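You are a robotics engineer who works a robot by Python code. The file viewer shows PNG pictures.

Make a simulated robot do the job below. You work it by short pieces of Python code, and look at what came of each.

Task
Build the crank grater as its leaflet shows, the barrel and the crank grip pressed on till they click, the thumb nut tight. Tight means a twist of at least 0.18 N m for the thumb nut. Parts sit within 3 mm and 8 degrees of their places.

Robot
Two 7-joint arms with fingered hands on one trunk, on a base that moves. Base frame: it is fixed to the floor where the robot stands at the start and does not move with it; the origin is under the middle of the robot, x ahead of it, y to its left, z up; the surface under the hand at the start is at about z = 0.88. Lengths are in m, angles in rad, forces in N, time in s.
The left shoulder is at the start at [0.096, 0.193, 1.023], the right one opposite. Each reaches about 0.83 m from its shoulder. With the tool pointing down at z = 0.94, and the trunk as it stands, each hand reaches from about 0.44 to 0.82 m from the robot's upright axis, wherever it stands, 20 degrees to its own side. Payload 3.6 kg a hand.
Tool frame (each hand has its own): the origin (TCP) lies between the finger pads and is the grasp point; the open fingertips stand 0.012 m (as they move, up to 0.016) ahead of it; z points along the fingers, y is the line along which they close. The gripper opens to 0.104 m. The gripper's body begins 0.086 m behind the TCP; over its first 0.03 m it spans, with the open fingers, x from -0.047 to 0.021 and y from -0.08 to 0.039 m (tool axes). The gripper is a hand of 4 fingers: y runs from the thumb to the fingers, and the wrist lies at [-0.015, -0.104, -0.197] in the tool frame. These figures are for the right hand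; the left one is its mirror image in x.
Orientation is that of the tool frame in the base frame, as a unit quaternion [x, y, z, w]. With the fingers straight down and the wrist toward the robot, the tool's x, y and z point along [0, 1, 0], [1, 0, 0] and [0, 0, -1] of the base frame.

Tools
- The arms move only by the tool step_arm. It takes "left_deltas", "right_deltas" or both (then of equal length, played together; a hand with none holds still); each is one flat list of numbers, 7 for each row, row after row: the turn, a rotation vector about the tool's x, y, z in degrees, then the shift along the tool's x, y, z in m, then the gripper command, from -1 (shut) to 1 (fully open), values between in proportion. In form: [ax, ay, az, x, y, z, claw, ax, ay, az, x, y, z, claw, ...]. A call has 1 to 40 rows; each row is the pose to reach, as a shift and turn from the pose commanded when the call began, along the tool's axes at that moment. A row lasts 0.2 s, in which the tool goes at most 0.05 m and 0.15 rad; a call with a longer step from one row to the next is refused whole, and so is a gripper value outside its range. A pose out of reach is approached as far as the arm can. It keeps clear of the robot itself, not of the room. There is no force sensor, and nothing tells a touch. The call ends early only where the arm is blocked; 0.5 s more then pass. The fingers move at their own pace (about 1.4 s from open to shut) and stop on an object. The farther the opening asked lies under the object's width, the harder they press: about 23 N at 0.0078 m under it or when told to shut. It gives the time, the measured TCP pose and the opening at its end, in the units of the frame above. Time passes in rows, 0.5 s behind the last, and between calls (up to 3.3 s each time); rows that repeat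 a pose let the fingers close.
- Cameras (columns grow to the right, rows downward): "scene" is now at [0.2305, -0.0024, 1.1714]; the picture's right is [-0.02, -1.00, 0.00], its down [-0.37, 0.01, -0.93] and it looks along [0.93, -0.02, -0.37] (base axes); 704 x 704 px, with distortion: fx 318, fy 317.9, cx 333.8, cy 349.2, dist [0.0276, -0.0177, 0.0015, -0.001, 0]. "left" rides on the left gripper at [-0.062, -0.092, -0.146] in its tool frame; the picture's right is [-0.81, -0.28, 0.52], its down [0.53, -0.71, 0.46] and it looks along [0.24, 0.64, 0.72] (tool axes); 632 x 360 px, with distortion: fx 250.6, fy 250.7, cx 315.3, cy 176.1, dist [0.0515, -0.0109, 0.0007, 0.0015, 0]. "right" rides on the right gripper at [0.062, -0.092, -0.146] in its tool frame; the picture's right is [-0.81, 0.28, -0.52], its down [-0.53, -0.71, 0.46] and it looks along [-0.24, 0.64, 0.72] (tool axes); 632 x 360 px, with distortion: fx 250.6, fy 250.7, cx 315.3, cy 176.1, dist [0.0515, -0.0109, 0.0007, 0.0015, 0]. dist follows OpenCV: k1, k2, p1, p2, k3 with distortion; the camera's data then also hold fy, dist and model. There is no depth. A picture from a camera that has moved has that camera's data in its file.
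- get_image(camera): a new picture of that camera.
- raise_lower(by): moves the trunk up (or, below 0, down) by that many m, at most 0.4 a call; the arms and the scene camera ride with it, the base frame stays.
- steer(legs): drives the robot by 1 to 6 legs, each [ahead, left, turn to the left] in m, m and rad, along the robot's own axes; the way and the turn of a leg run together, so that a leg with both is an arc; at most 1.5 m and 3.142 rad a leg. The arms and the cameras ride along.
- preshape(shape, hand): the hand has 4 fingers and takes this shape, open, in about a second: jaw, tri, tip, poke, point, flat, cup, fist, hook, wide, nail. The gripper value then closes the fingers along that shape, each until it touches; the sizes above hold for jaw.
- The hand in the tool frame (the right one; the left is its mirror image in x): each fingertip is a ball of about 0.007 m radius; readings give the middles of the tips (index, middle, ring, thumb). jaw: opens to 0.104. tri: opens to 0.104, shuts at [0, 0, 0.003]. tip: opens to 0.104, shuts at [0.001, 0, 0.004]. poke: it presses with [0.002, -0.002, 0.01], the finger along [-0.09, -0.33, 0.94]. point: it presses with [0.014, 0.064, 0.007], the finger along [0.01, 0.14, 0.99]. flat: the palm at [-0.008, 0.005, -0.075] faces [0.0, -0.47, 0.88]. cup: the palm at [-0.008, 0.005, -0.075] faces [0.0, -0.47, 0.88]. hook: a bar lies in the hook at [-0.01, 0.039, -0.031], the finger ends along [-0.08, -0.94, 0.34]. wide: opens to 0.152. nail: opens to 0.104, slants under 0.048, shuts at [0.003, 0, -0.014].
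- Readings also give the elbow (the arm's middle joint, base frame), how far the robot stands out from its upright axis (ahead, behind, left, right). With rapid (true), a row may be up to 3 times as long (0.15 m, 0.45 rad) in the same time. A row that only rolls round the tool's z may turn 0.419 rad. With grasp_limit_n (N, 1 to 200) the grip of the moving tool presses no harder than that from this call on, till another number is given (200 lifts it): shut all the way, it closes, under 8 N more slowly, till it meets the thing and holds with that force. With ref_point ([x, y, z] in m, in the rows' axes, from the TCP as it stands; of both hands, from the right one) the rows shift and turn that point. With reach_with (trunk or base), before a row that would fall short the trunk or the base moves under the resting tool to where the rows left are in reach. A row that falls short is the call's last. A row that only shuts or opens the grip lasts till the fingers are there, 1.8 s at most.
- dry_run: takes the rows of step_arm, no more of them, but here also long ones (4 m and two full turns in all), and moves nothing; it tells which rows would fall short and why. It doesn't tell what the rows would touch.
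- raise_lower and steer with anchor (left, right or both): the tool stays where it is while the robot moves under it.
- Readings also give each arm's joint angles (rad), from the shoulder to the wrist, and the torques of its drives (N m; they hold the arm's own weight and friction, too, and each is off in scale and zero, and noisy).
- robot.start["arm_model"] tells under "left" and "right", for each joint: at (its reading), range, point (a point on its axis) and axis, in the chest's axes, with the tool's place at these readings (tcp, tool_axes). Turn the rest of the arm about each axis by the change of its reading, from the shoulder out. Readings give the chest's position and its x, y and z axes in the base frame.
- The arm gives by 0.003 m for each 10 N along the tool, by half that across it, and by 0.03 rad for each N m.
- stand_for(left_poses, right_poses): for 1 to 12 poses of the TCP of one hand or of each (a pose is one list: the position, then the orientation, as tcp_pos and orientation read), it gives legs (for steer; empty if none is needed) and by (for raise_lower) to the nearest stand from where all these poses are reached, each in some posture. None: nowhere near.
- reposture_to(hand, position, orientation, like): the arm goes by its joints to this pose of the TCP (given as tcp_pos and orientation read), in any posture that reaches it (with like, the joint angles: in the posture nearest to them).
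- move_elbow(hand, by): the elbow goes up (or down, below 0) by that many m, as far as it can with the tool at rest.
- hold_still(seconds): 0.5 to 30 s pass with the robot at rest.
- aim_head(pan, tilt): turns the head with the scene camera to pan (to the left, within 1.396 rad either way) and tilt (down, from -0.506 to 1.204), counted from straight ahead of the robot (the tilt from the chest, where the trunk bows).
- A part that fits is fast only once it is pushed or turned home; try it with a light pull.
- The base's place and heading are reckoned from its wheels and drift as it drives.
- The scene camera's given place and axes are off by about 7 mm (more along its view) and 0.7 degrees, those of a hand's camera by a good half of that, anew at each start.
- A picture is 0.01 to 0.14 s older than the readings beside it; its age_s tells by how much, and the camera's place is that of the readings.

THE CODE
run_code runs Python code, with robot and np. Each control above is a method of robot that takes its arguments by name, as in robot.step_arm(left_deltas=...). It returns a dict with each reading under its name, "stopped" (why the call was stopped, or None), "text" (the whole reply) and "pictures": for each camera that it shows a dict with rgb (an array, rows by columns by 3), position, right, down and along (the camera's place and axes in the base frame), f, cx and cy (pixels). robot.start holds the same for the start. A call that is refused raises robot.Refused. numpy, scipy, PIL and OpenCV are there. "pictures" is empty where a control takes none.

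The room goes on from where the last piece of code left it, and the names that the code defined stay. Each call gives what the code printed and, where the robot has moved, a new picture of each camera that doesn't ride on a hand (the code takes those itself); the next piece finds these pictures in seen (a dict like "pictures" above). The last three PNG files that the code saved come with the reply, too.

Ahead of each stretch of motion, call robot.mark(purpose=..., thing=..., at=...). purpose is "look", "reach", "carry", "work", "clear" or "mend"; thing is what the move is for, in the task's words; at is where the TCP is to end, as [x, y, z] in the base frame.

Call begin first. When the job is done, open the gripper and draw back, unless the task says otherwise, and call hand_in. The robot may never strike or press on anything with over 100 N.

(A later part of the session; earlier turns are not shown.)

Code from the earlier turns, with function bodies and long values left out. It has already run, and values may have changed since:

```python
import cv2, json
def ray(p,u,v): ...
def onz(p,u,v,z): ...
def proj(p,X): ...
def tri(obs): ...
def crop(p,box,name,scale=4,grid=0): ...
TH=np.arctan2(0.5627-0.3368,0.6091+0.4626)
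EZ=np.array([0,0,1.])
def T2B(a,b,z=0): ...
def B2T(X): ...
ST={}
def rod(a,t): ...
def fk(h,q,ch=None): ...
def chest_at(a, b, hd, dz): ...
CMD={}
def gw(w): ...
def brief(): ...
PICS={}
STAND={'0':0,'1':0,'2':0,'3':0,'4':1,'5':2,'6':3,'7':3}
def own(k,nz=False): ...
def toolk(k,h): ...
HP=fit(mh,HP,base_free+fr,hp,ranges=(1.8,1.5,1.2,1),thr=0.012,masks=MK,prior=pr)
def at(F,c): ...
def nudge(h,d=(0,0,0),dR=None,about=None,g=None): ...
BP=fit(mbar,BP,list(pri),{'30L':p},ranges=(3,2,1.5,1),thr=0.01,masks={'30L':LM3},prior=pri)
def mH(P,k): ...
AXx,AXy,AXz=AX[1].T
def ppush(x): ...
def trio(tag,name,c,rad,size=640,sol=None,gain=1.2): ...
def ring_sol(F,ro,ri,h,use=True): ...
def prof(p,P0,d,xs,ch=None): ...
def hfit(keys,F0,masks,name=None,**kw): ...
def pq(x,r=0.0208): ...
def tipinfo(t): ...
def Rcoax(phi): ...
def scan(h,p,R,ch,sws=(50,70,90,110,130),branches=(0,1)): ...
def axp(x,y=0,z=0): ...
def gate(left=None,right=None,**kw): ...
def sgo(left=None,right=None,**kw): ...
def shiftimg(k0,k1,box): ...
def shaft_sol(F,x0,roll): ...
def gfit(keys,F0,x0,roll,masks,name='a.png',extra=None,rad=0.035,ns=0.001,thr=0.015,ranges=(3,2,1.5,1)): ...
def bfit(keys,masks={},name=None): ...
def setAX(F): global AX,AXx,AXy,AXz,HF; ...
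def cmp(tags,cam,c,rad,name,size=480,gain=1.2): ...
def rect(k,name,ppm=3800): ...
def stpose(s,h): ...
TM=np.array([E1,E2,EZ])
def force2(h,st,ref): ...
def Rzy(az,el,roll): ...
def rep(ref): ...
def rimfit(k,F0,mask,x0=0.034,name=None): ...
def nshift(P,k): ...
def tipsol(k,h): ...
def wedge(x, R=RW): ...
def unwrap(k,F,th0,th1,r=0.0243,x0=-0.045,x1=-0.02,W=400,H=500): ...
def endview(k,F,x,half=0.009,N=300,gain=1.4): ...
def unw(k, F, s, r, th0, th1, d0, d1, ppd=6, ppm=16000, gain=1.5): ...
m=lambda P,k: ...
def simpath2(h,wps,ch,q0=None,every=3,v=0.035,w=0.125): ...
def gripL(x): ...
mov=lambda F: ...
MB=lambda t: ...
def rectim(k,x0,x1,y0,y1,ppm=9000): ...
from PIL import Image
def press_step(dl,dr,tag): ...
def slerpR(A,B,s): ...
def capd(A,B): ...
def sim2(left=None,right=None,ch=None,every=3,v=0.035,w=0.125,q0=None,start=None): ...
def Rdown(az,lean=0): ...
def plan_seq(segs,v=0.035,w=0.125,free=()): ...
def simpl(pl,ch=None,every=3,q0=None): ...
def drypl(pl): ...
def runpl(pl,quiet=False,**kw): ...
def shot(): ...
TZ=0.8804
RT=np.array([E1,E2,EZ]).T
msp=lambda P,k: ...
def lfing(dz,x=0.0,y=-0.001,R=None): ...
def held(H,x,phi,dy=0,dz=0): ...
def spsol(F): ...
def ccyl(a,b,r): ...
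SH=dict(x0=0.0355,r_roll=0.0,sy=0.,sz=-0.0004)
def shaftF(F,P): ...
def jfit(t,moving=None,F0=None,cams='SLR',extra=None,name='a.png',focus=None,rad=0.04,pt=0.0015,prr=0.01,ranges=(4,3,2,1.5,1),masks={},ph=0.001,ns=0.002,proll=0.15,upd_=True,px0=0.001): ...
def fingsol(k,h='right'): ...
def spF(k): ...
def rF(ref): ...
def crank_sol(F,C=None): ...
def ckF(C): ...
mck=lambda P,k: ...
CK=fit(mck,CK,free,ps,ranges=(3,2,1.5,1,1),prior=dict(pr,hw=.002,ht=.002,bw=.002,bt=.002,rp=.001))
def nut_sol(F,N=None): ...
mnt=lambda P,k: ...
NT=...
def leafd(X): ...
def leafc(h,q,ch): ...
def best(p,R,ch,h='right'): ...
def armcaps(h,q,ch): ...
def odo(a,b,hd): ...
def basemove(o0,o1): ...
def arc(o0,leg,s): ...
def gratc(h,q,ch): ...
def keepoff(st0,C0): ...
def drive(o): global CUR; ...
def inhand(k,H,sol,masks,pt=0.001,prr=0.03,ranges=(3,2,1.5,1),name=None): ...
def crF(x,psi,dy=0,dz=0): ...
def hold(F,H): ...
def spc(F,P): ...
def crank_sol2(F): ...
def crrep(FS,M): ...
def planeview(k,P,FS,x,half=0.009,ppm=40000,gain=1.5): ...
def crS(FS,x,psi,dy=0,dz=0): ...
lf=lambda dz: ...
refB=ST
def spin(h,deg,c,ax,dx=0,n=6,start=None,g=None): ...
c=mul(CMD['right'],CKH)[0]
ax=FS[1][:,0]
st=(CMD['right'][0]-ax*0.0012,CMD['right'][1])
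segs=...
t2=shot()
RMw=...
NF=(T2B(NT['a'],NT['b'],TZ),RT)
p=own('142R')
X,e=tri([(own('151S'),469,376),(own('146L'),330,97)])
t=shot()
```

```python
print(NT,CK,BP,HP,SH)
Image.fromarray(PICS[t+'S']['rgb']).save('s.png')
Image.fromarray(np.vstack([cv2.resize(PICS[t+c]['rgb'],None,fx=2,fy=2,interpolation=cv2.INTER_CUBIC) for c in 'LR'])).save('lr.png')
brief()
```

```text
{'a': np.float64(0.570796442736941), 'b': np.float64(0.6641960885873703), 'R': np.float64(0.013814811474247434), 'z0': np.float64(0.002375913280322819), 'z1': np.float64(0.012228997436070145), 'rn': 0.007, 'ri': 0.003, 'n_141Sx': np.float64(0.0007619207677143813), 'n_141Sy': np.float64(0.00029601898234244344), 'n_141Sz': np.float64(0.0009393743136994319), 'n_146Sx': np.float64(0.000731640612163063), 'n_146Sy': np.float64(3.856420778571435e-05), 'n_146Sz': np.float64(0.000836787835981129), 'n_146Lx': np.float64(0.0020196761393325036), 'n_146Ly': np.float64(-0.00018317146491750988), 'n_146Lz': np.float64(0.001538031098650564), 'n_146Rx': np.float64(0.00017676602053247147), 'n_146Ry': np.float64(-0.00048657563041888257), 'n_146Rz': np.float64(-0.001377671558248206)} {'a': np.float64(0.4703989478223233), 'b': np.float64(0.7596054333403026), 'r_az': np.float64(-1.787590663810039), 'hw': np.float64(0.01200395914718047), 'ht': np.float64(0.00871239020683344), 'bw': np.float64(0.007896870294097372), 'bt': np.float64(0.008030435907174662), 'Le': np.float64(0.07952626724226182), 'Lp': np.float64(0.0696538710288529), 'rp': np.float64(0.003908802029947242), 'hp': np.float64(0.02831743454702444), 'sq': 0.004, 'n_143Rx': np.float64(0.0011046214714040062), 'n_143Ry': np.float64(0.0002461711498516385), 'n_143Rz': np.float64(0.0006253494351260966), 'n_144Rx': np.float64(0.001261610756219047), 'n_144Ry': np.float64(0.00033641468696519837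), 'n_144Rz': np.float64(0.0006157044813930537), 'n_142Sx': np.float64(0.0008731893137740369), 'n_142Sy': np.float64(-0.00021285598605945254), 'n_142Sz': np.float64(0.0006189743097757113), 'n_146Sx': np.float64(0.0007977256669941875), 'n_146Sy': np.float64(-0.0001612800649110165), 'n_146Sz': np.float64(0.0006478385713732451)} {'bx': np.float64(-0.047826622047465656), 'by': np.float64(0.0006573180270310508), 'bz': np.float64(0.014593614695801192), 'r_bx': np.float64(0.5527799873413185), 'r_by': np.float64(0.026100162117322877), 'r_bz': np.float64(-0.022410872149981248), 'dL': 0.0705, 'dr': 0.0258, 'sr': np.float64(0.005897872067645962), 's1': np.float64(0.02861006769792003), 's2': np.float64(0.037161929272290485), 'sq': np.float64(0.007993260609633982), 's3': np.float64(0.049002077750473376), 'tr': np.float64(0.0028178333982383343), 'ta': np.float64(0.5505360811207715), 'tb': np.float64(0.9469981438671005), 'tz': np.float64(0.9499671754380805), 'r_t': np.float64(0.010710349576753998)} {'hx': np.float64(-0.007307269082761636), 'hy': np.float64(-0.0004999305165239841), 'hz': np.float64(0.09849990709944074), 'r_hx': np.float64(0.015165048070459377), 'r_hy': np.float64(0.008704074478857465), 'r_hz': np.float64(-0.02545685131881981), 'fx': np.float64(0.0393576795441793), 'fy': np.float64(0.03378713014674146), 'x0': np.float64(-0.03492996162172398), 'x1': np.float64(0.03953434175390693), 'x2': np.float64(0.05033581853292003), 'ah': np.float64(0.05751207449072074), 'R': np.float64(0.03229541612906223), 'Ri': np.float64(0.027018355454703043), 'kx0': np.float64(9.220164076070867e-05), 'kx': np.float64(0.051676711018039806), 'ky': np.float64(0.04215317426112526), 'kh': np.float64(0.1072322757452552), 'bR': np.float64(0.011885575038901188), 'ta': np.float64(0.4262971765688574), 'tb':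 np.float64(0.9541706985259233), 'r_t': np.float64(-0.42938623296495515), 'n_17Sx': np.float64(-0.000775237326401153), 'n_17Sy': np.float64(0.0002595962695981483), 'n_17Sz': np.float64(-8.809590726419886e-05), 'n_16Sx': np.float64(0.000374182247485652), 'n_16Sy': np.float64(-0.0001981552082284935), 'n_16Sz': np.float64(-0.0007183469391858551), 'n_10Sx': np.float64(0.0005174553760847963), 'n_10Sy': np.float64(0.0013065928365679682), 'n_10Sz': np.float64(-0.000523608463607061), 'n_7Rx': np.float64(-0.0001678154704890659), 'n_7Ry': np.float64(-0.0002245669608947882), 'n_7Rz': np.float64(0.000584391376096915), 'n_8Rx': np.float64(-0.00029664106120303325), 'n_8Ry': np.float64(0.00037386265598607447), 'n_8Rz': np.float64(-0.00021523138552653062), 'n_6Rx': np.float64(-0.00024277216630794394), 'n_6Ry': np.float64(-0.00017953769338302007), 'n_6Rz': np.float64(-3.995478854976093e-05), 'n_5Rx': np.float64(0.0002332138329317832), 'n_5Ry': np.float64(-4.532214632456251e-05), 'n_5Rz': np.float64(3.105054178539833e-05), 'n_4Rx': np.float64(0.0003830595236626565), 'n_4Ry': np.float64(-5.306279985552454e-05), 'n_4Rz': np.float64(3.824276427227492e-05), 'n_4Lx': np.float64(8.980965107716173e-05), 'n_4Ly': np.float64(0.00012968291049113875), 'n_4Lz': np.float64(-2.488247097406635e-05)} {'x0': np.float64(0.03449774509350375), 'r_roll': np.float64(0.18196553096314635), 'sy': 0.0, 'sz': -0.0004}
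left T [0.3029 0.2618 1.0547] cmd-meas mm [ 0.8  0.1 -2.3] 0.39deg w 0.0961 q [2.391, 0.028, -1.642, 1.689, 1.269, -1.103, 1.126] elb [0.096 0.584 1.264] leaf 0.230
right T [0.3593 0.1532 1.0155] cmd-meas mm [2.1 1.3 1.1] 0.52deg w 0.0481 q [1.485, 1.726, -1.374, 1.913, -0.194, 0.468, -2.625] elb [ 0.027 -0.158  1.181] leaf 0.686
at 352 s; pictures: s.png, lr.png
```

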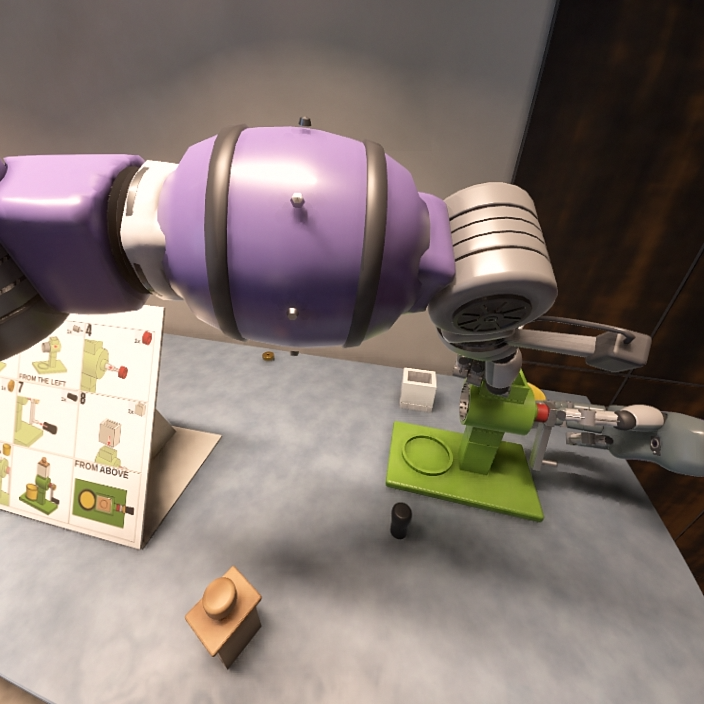

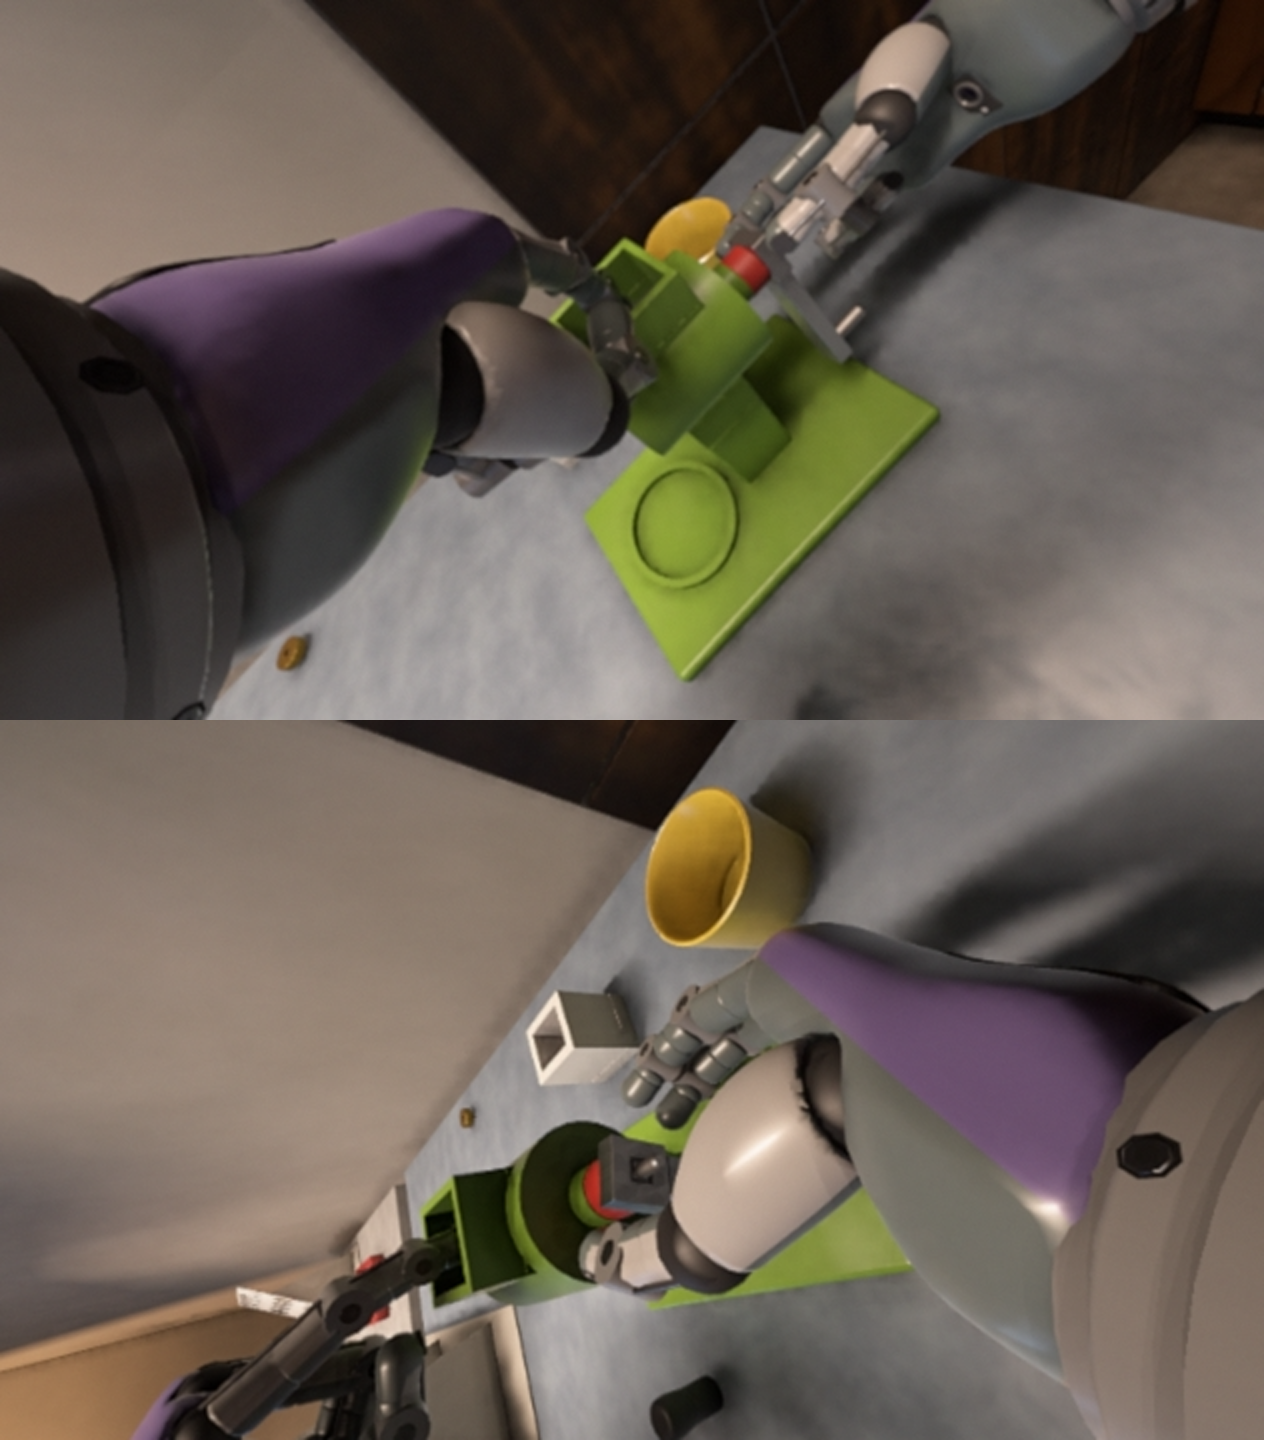

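```python
pn=T2B(NT['a'],NT['b']-0.003,0.892)
for (a,b,hd) in [(-0.18,0.45,50),(-0.178,0.50,58),(-0.17,0.42,60),(-0.17,0.36,60),(-0.17,0.36,70),(-0.17,0.45,75),(-0.17,0.30,60)]:
    ch=chest_at(a,b,np.radians(hd),-0.137)
    for az in (35,50,65,80):
        o=scan('right',pn,Rdown(az),ch,sws=(40,60,80,100),branches=(0,1))
        s=[(sw,br,np.round(q,2).tolist(),round(leafc('right',q,ch),2),np.round(B2T(pts[3]),2).tolist()) for sw,br,q,ok,pts in o if ok]
        print((a,b,hd),az,len(o),s[:3])
```

```text
(-0.18, 0.45, 50) 35 8 [(40, 0, [1.27, 0.7, -0.31, 1.12, -2.53, 1.24, -2.95], np.float64(0.14), [0.28, 0.4, 1.02]), (40, 1, [1.27, 0.7, -0.31, 1.12, 0.61, -1.24, 0.19], np.float64(0.14), [0.28, 0.4, 1.02]), (60, 0, [1.39, 0.85, -0.7, 1.11, -2.3, 1.11, -2.8], np.float64(0.15), [0.3, 0.38, 1.06])]
(-0.18, 0.45, 50) 50 8 [(40, 0, [1.31, 0.72, -0.31, 1.01, -2.32, 1.2, 2.98], np.float64(0.16), [0.29, 0.4, 1.03]), (40, 1, [1.31, 0.72, -0.31, 1.01, 0.82, -1.2, -0.16], np.float64(0.16), [0.29, 0.4, 1.03]), (60, 1, [1.42, 0.86, -0.7, 1.01, 1.07, -1.06, -0.05], np.float64(0.16), [0.3, 0.38, 1.07])]
(-0.18, 0.45, 50) 65 8 [(40, 0, [1.41, 0.72, -0.36, 0.83, -2.11, 1.21, 2.6], np.float64(0.17), [0.3, 0.41, 1.05]), (40, 1, [1.41, 0.72, -0.36, 0.83, 1.03, -1.21, -0.54], np.float64(0.17), [0.3, 0.41, 1.05]), (60, 0, [1.51, 0.83, -0.75, 0.83, -1.82, 1.07, 2.66], np.float64(0.17), [0.31, 0.39, 1.08])]
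(-0.18, 0.45, 50) 80 8 [(40, 0, [1.6, 0.67, -0.48, 0.49, -1.92, 1.25, 2.16], np.float64(0.15), [0.3, 0.44, 1.09]), (40, 1, [1.6, 0.67, -0.48, 0.49, 1.22, -1.25, -0.99], np.float64(0.15), [0.3, 0.44, 1.09]), (60, 0, [1.67, 0.74, -0.86, 0.49, -1.59, 1.17, 2.17], np.float64(0.16), [0.31, 0.43, 1.1])]
(-0.178, 0.5, 58) 35 8 [(40, 1, [0.87, 0.87, 0.12, 1.36, 0.67, -1.32, 0.14], np.float64(0.14), [0.28, 0.41, 1.0]), (60, 0, [0.88, 1.08, -0.17, 1.36, -2.27, 1.16, -2.83], np.float64(0.15), [0.3, 0.38, 1.04]), (60, 1, [0.88, 1.08, -0.17, 1.36, 0.88, -1.16, 0.31], np.float64(0.15), [0.3, 0.38, 1.04])]
(-0.178, 0.5, 58) 50 8 [(40, 0, [0.9, 0.9, 0.12, 1.26, -2.27, 1.29, 2.95], np.float64(0.16), [0.29, 0.41, 1.01]), (40, 1, [0.9, 0.9, 0.12, 1.26, 0.87, -1.29, -0.19], np.float64(0.16), [0.29, 0.41, 1.01]), (60, 1, [0.91, 1.1, -0.18, 1.26, 1.1, -1.11, -0.07], np.float64(0.16), [0.3, 0.38, 1.05])]
(-0.178, 0.5, 58) 65 8 [(40, 0, [0.99, 0.93, 0.07, 1.11, -2.08, 1.31, 2.6], np.float64(0.16), [0.3, 0.42, 1.02]), (40, 1, [0.99, 0.93, 0.07, 1.11, 1.06, -1.31, -0.54], np.float64(0.16), [0.3, 0.42, 1.02]), (60, 0, [1.02, 1.1, -0.26, 1.11, -1.82, 1.14, 2.68], np.float64(0.18), [0.31, 0.39, 1.06])]
(-0.178, 0.5, 58) 80 8 [(40, 0, [1.15, 0.94, -0.05, 0.89, -1.93, 1.38, 2.25], np.float64(0.15), [0.31, 0.44, 1.05]), (40, 1, [1.15, 0.94, -0.05, 0.89, 1.21, -1.38, -0.89], np.float64(0.15), [0.31, 0.44, 1.05]), (60, 0, [1.22, 1.08, -0.42, 0.89, -1.62, 1.23, 2.28], np.float64(0.16), [0.31, 0.42, 1.07])]
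(-0.17, 0.42, 60) 35 8 [(40, 0, [1.06, 0.82, -0.08, 1.26, -2.55, 1.3, -2.9], np.float64(0.15), [0.3, 0.39, 1.01]), (40, 1, [1.06, 0.82, -0.08, 1.26, 0.59, -1.3, 0.24], np.float64(0.15), [0.3, 0.39, 1.01]), (60, 0, [1.14, 1.01, -0.43, 1.26, -2.33, 1.16, -2.73], np.float64(0.15), [0.32, 0.36, 1.05])]
(-0.17, 0.42, 60) 50 8 [(40, 1, [1.08, 0.85, -0.07, 1.17, 0.79, -1.25, -0.09], np.float64(0.17), [0.3, 0.39, 1.02]), (60, 1, [1.16, 1.03, -0.43, 1.17, 1.03, -1.09, 0.04], np.float64(0.17), [0.32, 0.36, 1.06]), (80, 1, [1.42, 1.17, -0.96, 1.17, 1.26, -0.91, 0.14], np.float64(0.17), [0.33, 0.35, 1.1])]
(-0.17, 0.42, 60) 65 8 [(40, 0, [1.16, 0.87, -0.11, 1.02, -2.15, 1.25, 2.69], np.float64(0.18), [0.31, 0.39, 1.03]), (40, 1, [1.16, 0.87, -0.11, 1.02, 1.0, -1.25, -0.45], np.float64(0.18), [0.31, 0.39, 1.03]), (60, 0, [1.24, 1.02, -0.49, 1.02, -1.88, 1.09, 2.77], np.float64(0.19), [0.32, 0.37, 1.07])]
(-0.17, 0.42, 60) 80 8 [(40, 0, [1.31, 0.87, -0.22, 0.8, -1.97, 1.31, 2.32], np.float64(0.18), [0.32, 0.41, 1.06]), (40, 1, [1.31, 0.87, -0.22, 0.8, 1.17, -1.31, -0.83], np.float64(0.18), [0.32, 0.41, 1.06]), (60, 0, [1.4, 0.99, -0.61, 0.8, -1.66, 1.17, 2.35], np.float64(0.19), [0.33, 0.39, 1.08])]
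(-0.17, 0.36, 60) 35 8 [(40, 0, [1.27, 0.74, -0.28, 1.06, -2.59, 1.23, -2.86], np.float64(0.15), [0.3, 0.38, 1.03]), (40, 1, [1.27, 0.74, -0.28, 1.06, 0.55, -1.23, 0.28], np.float64(0.15), [0.3, 0.38, 1.03]), (60, 0, [1.38, 0.89, -0.67, 1.06, -2.36, 1.12, -2.7], np.float64(0.15), [0.32, 0.36, 1.06])]
(-0.17, 0.36, 60) 50 8 [(40, 1, [1.3, 0.76, -0.28, 0.98, 0.76, -1.18, -0.06], np.float64(0.17), [0.31, 0.38, 1.04]), (60, 1, [1.4, 0.9, -0.67, 0.98, 1.01, -1.05, 0.06], np.float64(0.17), [0.32, 0.36, 1.07]), (80, 0, [1.62, 1.0, -1.15, 0.98, -1.88, 0.89, -3.0], np.float64(0.17), [0.33, 0.35, 1.11])]
(-0.17, 0.36, 60) 65 8 [(40, 0, [1.39, 0.77, -0.32, 0.81, -2.17, 1.17, 2.69], np.float64(0.18), [0.31, 0.39, 1.06]), (40, 1, [1.39, 0.77, -0.32, 0.81, 0.97, -1.17, -0.45], np.float64(0.18), [0.31, 0.39, 1.06]), (60, 0, [1.48, 0.89, -0.71, 0.81, -1.88, 1.04, 2.76], np.float64(0.18), [0.32, 0.37, 1.08])]
(-0.17, 0.36, 60) 80 8 [(40, 0, [1.59, 0.74, -0.45, 0.47, -1.96, 1.2, 2.24], np.float64(0.18), [0.31, 0.41, 1.09]), (40, 1, [1.59, 0.74, -0.45, 0.47, 1.18, -1.2, -0.9], np.float64(0.18), [0.31, 0.41, 1.09]), (60, 0, [1.65, 0.8, -0.83, 0.47, -1.63, 1.12, 2.26], np.float64(0.18), [0.32, 0.41, 1.11])]
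(-0.17, 0.36, 70) 35 8 [(40, 0, [0.97, 0.89, 0.06, 1.21, -2.58, 1.29, -2.87], np.float64(0.15), [0.3, 0.38, 1.01]), (40, 1, [0.97, 0.89, 0.06, 1.21, 0.56, -1.29, 0.28], np.float64(0.15), [0.3, 0.38, 1.01]), (60, 0, [1.01, 1.08, -0.27, 1.21, -2.35, 1.16, -2.69], np.float64(0.16), [0.32, 0.36, 1.05])]
(-0.17, 0.36, 70) 50 8 [(40, 1, [0.98, 0.92, 0.07, 1.13, 0.77, -1.23, -0.06], np.float64(0.17), [0.31, 0.38, 1.02]), (60, 1, [1.02, 1.1, -0.26, 1.13, 1.01, -1.08, 0.07], np.float64(0.17), [0.33, 0.35, 1.06]), (80, 0, [1.25, 1.26, -0.77, 1.13, -1.9, 0.91, -2.97], np.float64(0.18), [0.34, 0.34, 1.1])]
(-0.17, 0.36, 70) 65 8 [(40, 0, [1.06, 0.95, 0.03, 0.99, -2.17, 1.23, 2.72], np.float64(0.18), [0.31, 0.39, 1.04]), (40, 1, [1.06, 0.95, 0.03, 0.99, 0.97, -1.23, -0.42], np.float64(0.18), [0.31, 0.39, 1.04]), (60, 0, [1.11, 1.11, -0.32, 0.99, -1.9, 1.08, 2.8], np.float64(0.19), [0.33, 0.36, 1.07])]
(-0.17, 0.36, 70) 80 8 [(40, 0, [1.24, 0.96, -0.1, 0.75, -1.98, 1.28, 2.33], np.float64(0.19), [0.32, 0.4, 1.06]), (40, 1, [1.24, 0.96, -0.1, 0.75, 1.16, -1.28, -0.81], np.float64(0.19), [0.32, 0.4, 1.06]), (60, 0, [1.31, 1.08, -0.49, 0.75, -1.67, 1.15, 2.37], np.float64(0.2), [0.33, 0.39, 1.08])]
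(-0.17, 0.45, 75) 35 8 [(40, 0, [2.97, 1.86, -2.48, 1.46, -2.11, 1.0, -2.64], np.float64(0.15), [0.32, 0.36, 1.09]), (40, 1, [2.97, 1.86, -2.48, 1.46, 1.04, -1.0, 0.5], np.float64(0.15), [0.32, 0.36, 1.09]), (60, 0, [2.97, 1.86, -2.48, 1.46, -2.1, 1.0, -2.64], np.float64(0.15), [0.32, 0.36, 1.09])]
(-0.17, 0.45, 75) 50 8 [(40, 0, [0.42, 0.95, 0.68, 1.36, -2.28, 1.32, 2.98], np.float64(0.16), [0.29, 0.41, 1.0]), (40, 1, [0.42, 0.95, 0.68, 1.36, 0.86, -1.32, -0.16], np.float64(0.16), [0.29, 0.41, 1.0]), (60, 1, [0.17, 1.12, 0.62, 1.36, 1.08, -1.13, -0.03], np.float64(0.17), [0.31, 0.37, 1.04])]
(-0.17, 0.45, 75) 65 8 [(40, 0, [0.47, 1.0, 0.67, 1.22, -2.09, 1.34, 2.64], np.float64(0.16), [0.3, 0.41, 1.01]), (40, 1, [0.47, 1.0, 0.67, 1.22, 1.05, -1.34, -0.5], np.float64(0.16), [0.3, 0.41, 1.01]), (60, 0, [0.23, 1.16, 0.58, 1.22, -1.84, 1.15, 2.73], np.float64(0.18), [0.31, 0.38, 1.05])]
(-0.17, 0.45, 75) 80 8 [(40, 0, [0.58, 1.06, 0.58, 1.03, -1.94, 1.41, 2.31], np.float64(0.15), [0.31, 0.43, 1.03]), (40, 1, [0.58, 1.06, 0.58, 1.03, 1.2, -1.41, -0.84], np.float64(0.15), [0.31, 0.43, 1.03]), (60, 0, [0.39, 1.2, 0.44, 1.03, -1.65, 1.24, 2.35], np.float64(0.17), [0.32, 0.4, 1.06])]
(-0.17, 0.3, 60) 35 8 [(40, 0, [1.5, 0.61, -0.46, 0.75, -2.61, 1.11, -2.86], np.float64(0.14), [0.29, 0.38, 1.06]), (40, 1, [1.5, 0.61, -0.46, 0.75, 0.53, -1.11, 0.29], np.float64(0.14), [0.29, 0.38, 1.06]), (60, 0, [1.59, 0.71, -0.85, 0.75, -2.35, 1.03, -2.74], np.float64(0.15), [0.31, 0.37, 1.08])]
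(-0.17, 0.3, 60) 50 8 [(40, 1, [1.54, 0.63, -0.47, 0.65, 0.75, -1.06, -0.09], np.float64(0.16), [0.3, 0.38, 1.07]), (60, 1, [1.62, 0.72, -0.85, 0.65, 1.04, -0.97, -0.01], np.float64(0.16), [0.31, 0.37, 1.09]), (80, 1, [1.75, 0.77, -1.27, 0.65, 1.34, -0.86, 0.04], np.float64(0.17), [0.32, 0.36, 1.11])]
(-0.17, 0.3, 60) 65 0 []
(-0.17, 0.3, 60) 80 0 []
at 352 s; pictures: none, as the robot has not moved
```

```python
p=own(t+'R'); F=toolk(t+'R','right')
im=crop(p,(280,100,440,230),'a.png',scale=7,grid=10)
for i,tp in enumerate(ST['right_fingertips']):
    u=proj(p,F[0]+F[1]@np.array(tp))[0]; print(i,u); cv2.circle(im,(int((u[0]-280+.5)*7),int((u[1]-100+.5)*7)),4,(255,0,0),-1)
for x,col in ((0.009,(0,255,0)),(-0.01,(0,200,255))):
  for y in (0.04,0.05,0.06):
    for z in np.arange(-0.07,0.001,0.01):
        u=proj(p,F[0]+F[1]@np.array([x,y,z]))[0]; cv2.circle(im,(int((u[0]-280+.5)*7),int((u[1]-100+.5)*7)),2,col,-1)
Image.fromarray(im).save('a.png')
print({k:STAND[k] for k in STAND if int(k)>125})
Image.fromarray(np.hstack([PICS['141S']['rgb'],PICS['146S']['rgb']])).save('b.png')
```

```text
0 [317.3025 185.2061]
1 [335.0777 197.0881]
2 [403.1367 220.0037]
3 [302.3306 265.102 ]
{'126': 6, '127': 6, '128': 6, '129': 6, '130': 6, '131': 6, '132': 6, '133': 6, '134': 6, '135': 6, '136': 6, '137': 6, '138': 6, '139': 6, '140': 6, '141': 6, '142': 6, '143': 6, '144': 6, '145': 6, '146': 6, '147': 6, '148': 6, '149': 6, '150': 6, '151': 6, '152': 7, '153': 7, '154': 7, '155': 7, '156': 7, '157': 7, '158': 7, '159': 7, '160': 8, '161': 8, '162': 8, '163': 8, '164': 8, '165': 8, '166': 8}
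at 352 s; pictures: a.png, b.png
```

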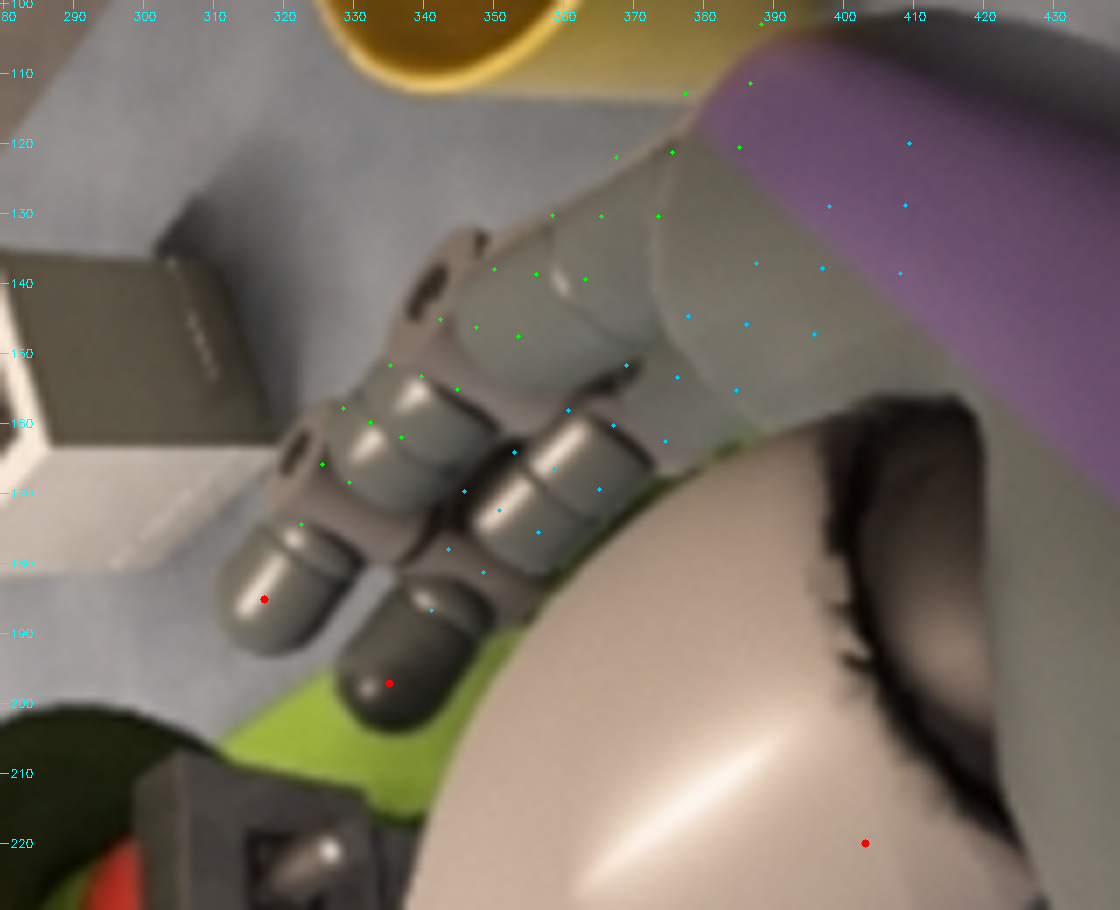

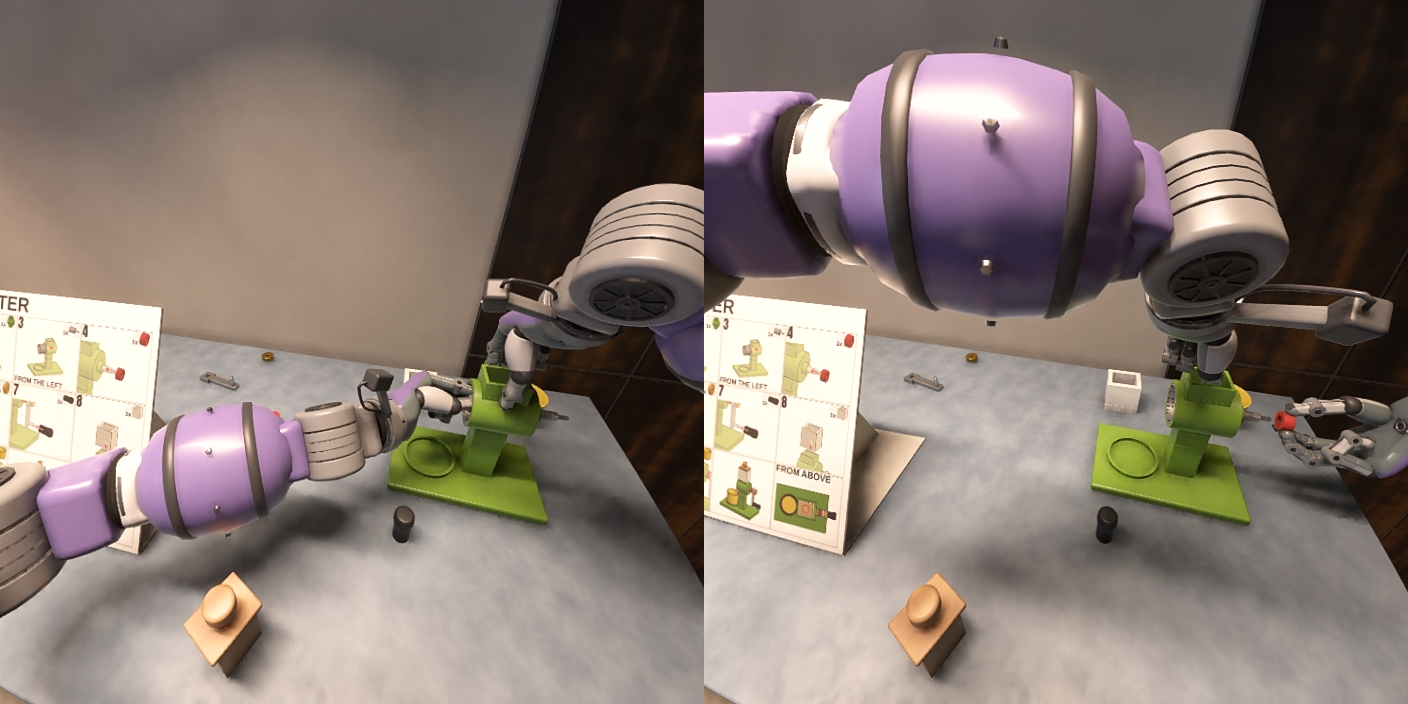

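```python
k='146S'; p=own(k); F=stpose(PICS[k]['st'],'right'); print(PICS[k]['st']['right_fingertips'],PICS[k]['st']['right_grip_width'])
im=crop(p,(560,380,704,490),'a.png',scale=8,grid=10)
for x,col in ((-0.01,(0,200,255)),):
  for y in (0.02,0.04,0.05,0.06):
    for z in np.arange(-0.08,0.001,0.01):
        u=proj(p,F[0]+F[1]@np.array([x,y,z]))[0]; cv2.circle(im,(int((u[0]-560+.5)*8),int((u[1]-380+.5)*8)),2,col,-1)
Image.fromarray(im).save('a.png')
Image.fromarray(np.hstack([PICS['152S']['rgb'],PICS['153S']['rgb']])).save('b.png')
print([k for k in PICS if k[:3] in('152','153','154','155')])
```

```text
[[0.0094, 0.0142, 0.0028], [-0.0095, 0.0144, 0.0038], [-0.0255, -0.0041, -0.0656], [0.0007, -0.017, 0.0032]] 0.0148
['152S', '152L', '152R', '153S', '153L', '153R', '154S', '154L', '154R', '155S', '155L', '155R']
at 352 s; pictures: a.png, b.png
```

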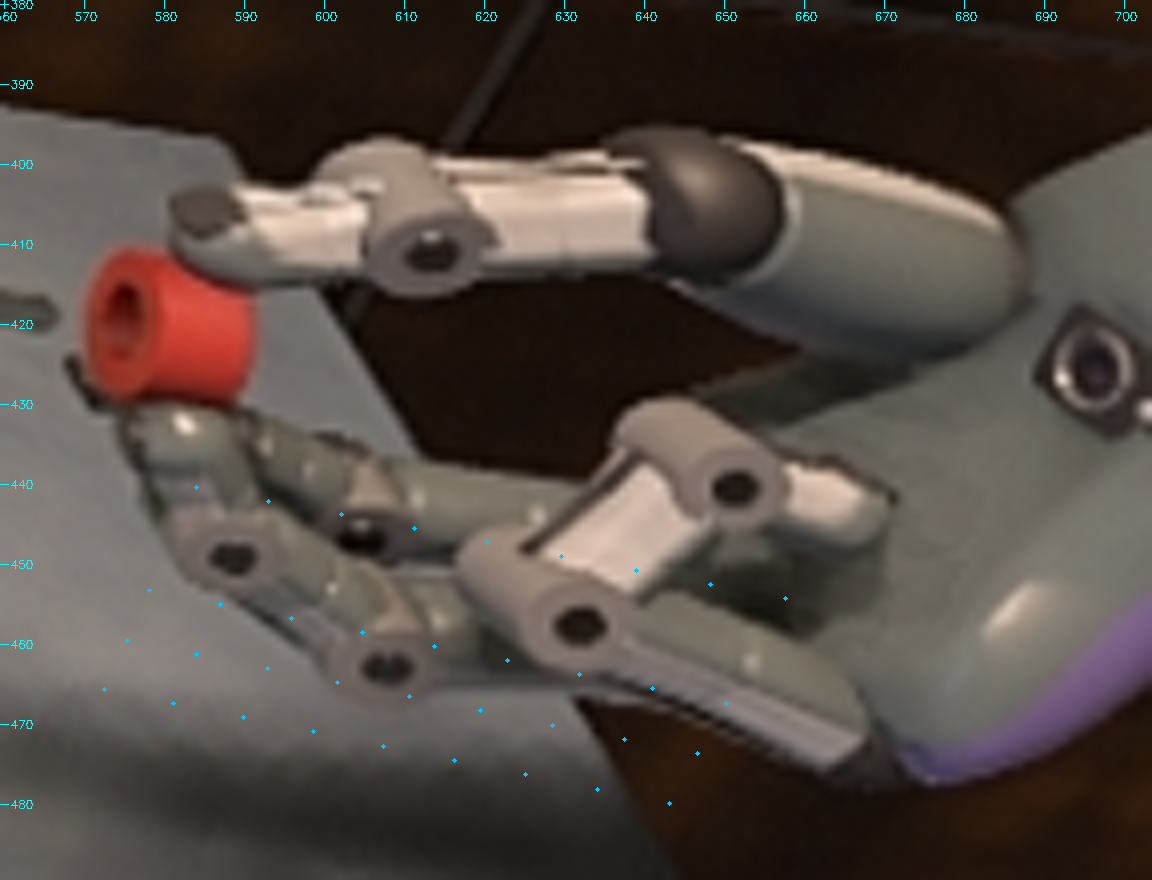

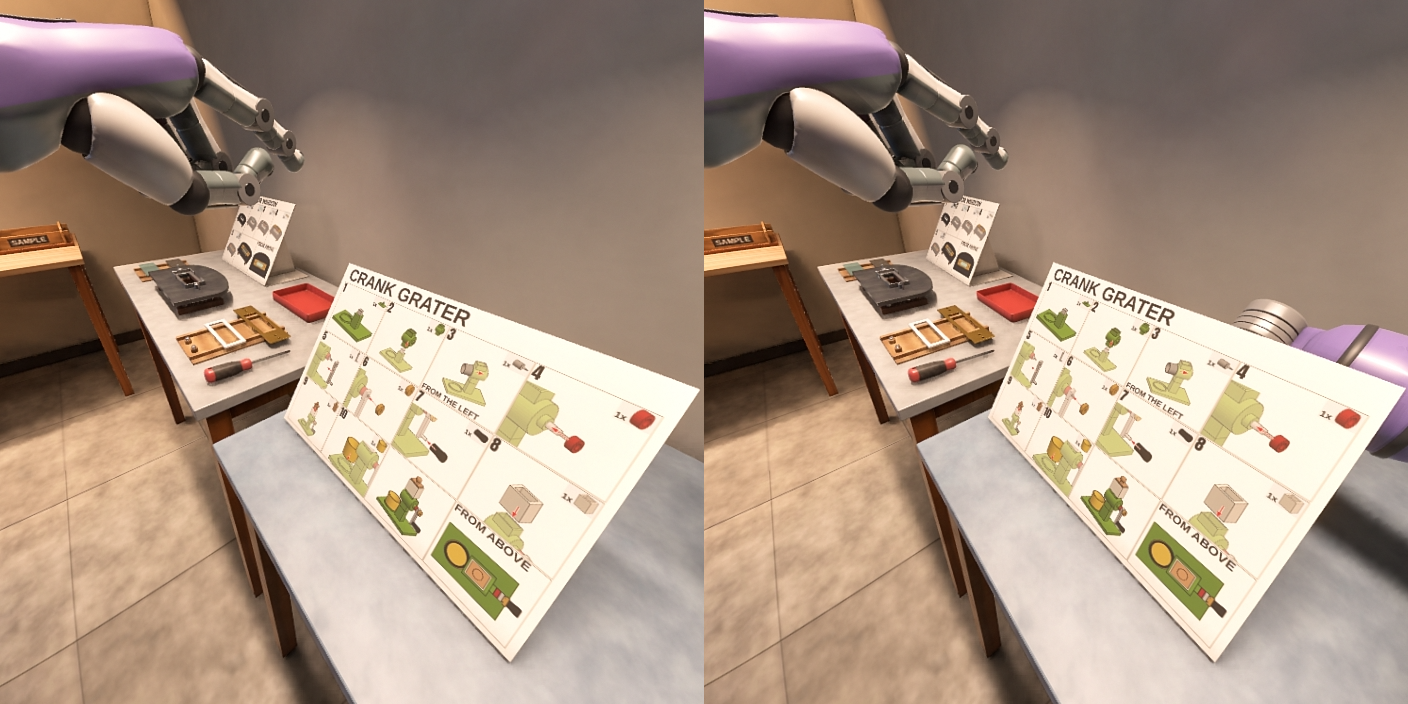

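```python
for k in ['152R','153R','155R','156R','157R','158R','159R','160R','166R','166L','141S','10S','1S','5S']:
    if k in PICS: print(k,np.round(B2T(own(k)['position']),3),np.round(TM@own(k)['along'],2))
Image.fromarray(np.vstack([np.hstack([PICS[a]['rgb'],PICS[b]['rgb']]) for a,b in(('152R','153R'),('157R','158R'),('159R','152L'))])).save('b.png')
```

```text
152R [0.298 0.55  1.268] [ 0.68 -0.07 -0.73]
153R [0.386 0.836 1.057] [ 0.61 -0.38 -0.7 ]
155R [0.393 0.838 1.035] [ 0.58 -0.38 -0.72]
156R [0.392 0.839 1.036] [ 0.57 -0.38 -0.73]
157R [0.392 0.838 1.035] [ 0.58 -0.38 -0.72]
158R [0.398 0.831 1.056] [ 0.58 -0.38 -0.72]
159R [0.293 0.55  1.263] [ 0.69 -0.07 -0.72]
160R [ 0.418 -0.014  1.118] [-0.22  0.69 -0.69]
166R [0.328 0.012 1.125] [ 0.34  0.72 -0.61]
166L [0.189 0.237 1.195] [ 0.72 -0.01 -0.69]
141S [-0.005  0.363  1.304] [ 0.82  0.2  -0.53]
10S [-0.121  0.842  1.433] [ 0.42  0.6  -0.69]
1S [-0.246  0.599  1.168] [ 0.75  0.5  -0.44]
5S [-0.083  0.858  1.433] [ 0.72  0.07 -0.69]
at 352 s; pictures: b.png
```

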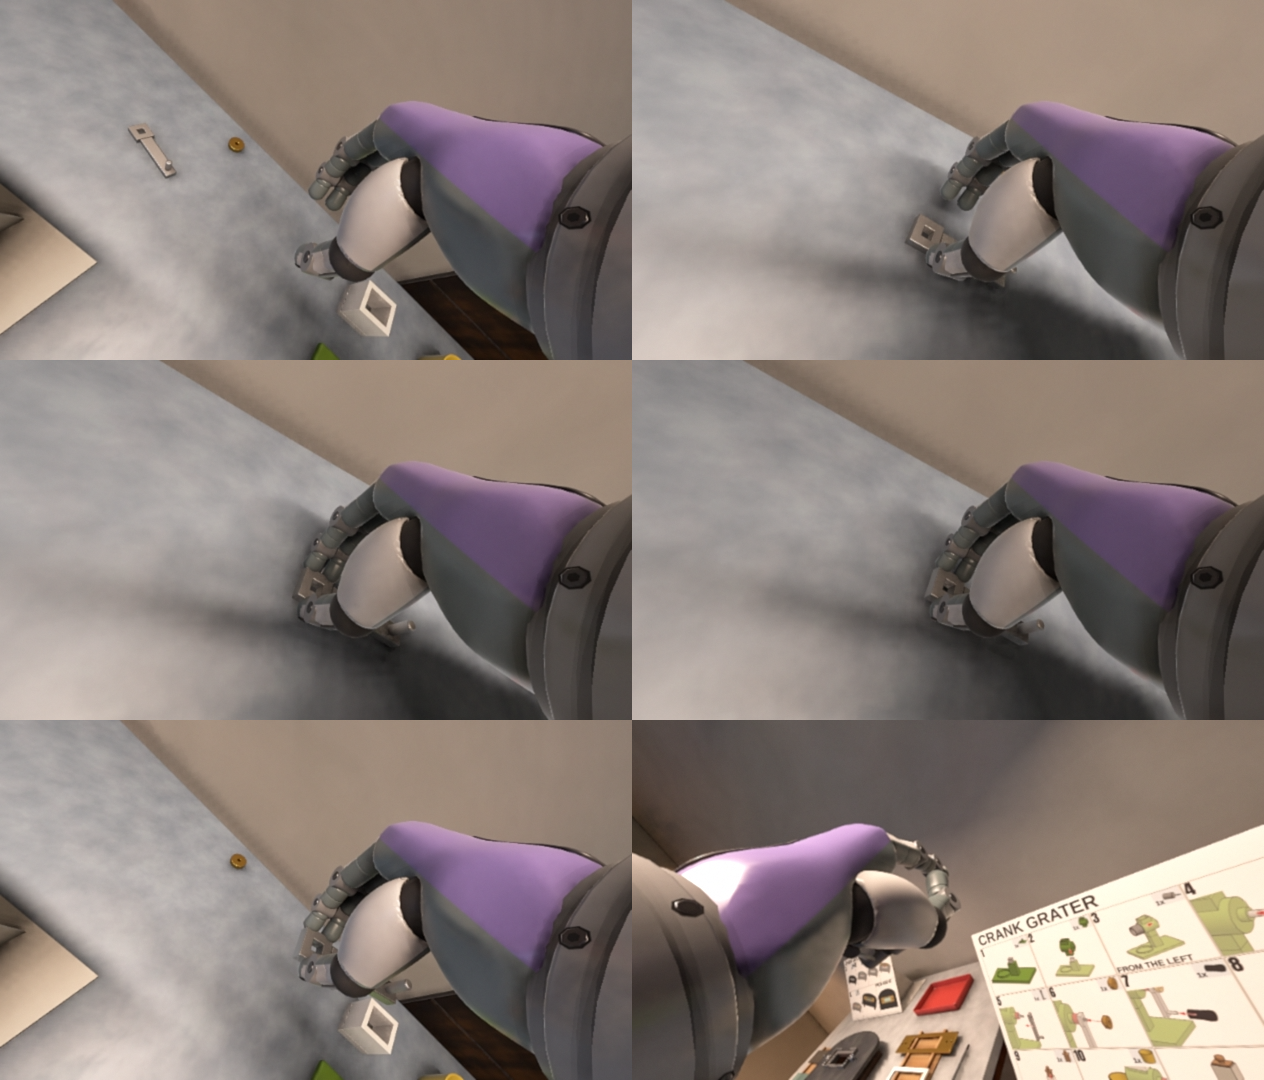

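```python
crop(own('152R'),(330,255,480,345),'a.png',scale=8,grid=10)
crop(own('141S'),(390,290,520,420),'b.png',scale=7,grid=10)
crop(own('166L'),(180,0,400,140),'c.png',scale=5,grid=10)
```

```text
at 352 s; pictures: a.png, b.png, c.png
```

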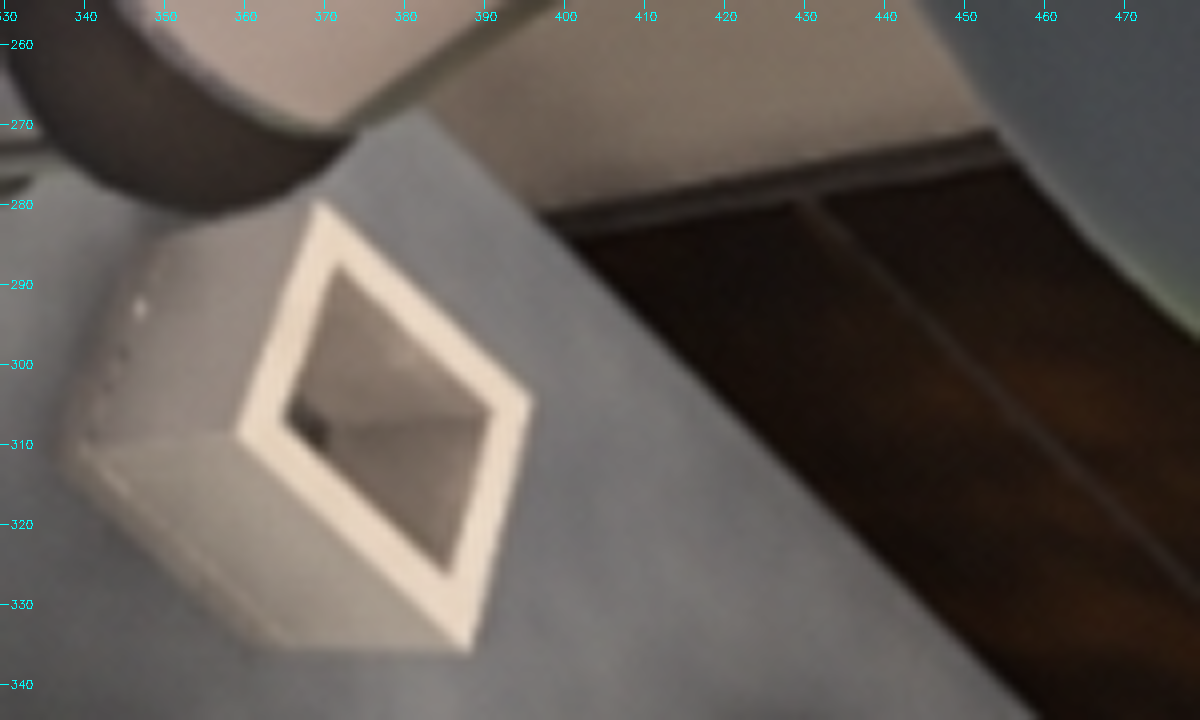

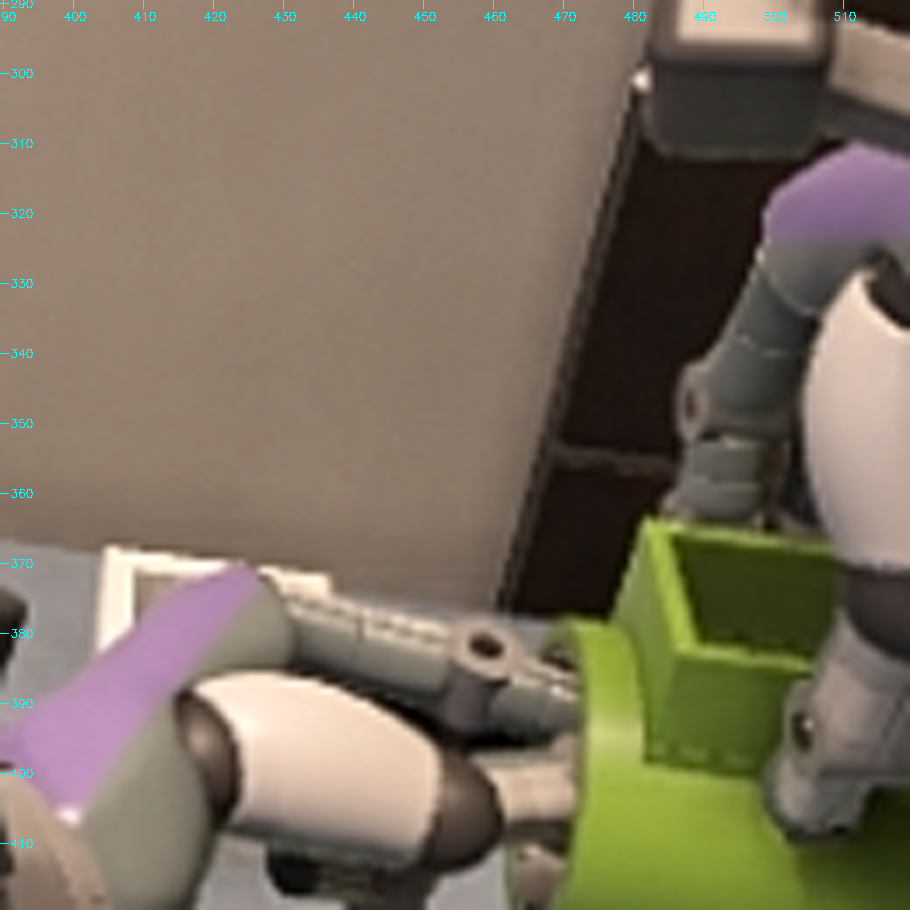

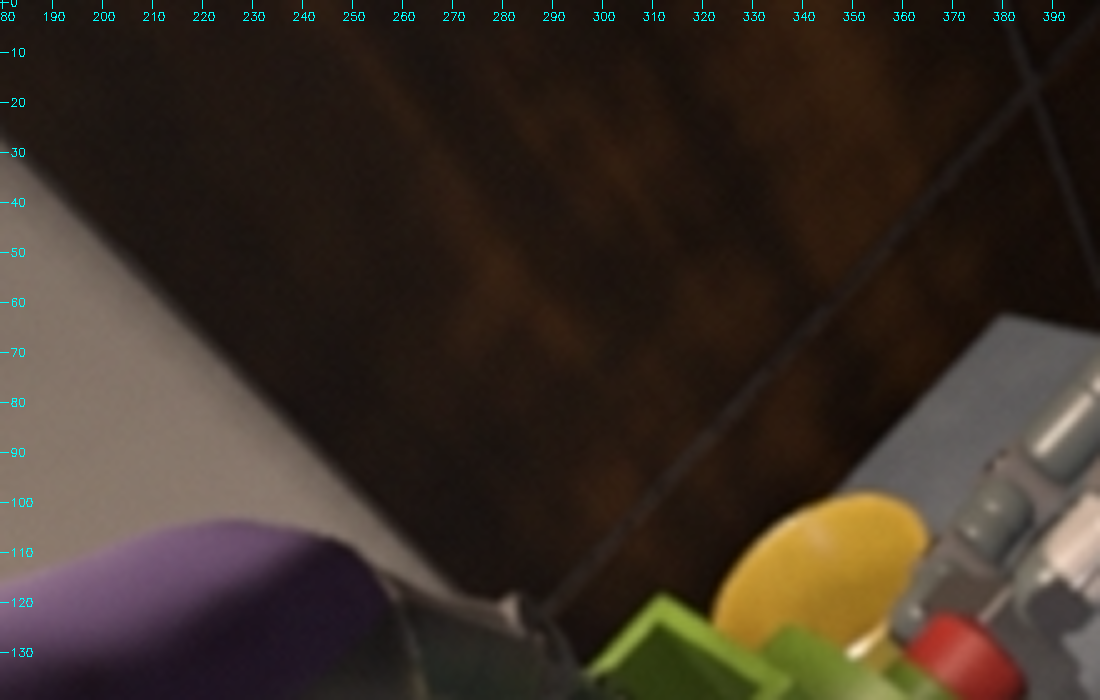

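```python
X,e=tri([(own('152R'),429.3,279.6),(own('141S'),468.7,354.0)]); print('panel groove',B2T(X),e)
X,e=tri([(own('152R'),369.2,279.6),(own('141S'),404.5,368.0)]); print('hopper corner',B2T(X),e)
for u,v in((381.5,268),(459,344),(110,0)): print('edge',B2T(onz(own('152R'),u,v,TZ)))
print('nut',B2T(onz(own('152R'),236,144,TZ+0.010)))
# side edge of panel where it meets the wall
p=own('152R'); q=own('141S')
d1=TM@ray(p,425,277.0); d2=TM@ray(q,466.3,354.0); o1=B2T(p['position']); o2=B2T(q['position'])
s=np.linalg.solve(np.array([d1[:2],-d2[:2]]).T,(o2-o1)[:2]); print('wall',o1+s[0]*d1)
```

```text
panel groove [0.6306 0.2153 0.9289] [array([ 0.3, -0. ]), array([-0.2,  0.2])]
hopper corner [0.5199 0.3477 0.9462] [array([-0.4,  0. ]), array([ 0.2, -0.2])]
edge [0.6067 0.2892 0.8804]
edge [0.605  0.0674 0.8804]
edge [0.6191 1.0009 0.8804]
nut [0.5721 0.6599 0.8904]
wall [0.6353 0.2188 0.9201]
at 352 s; pictures: none, as the robot has not moved
```

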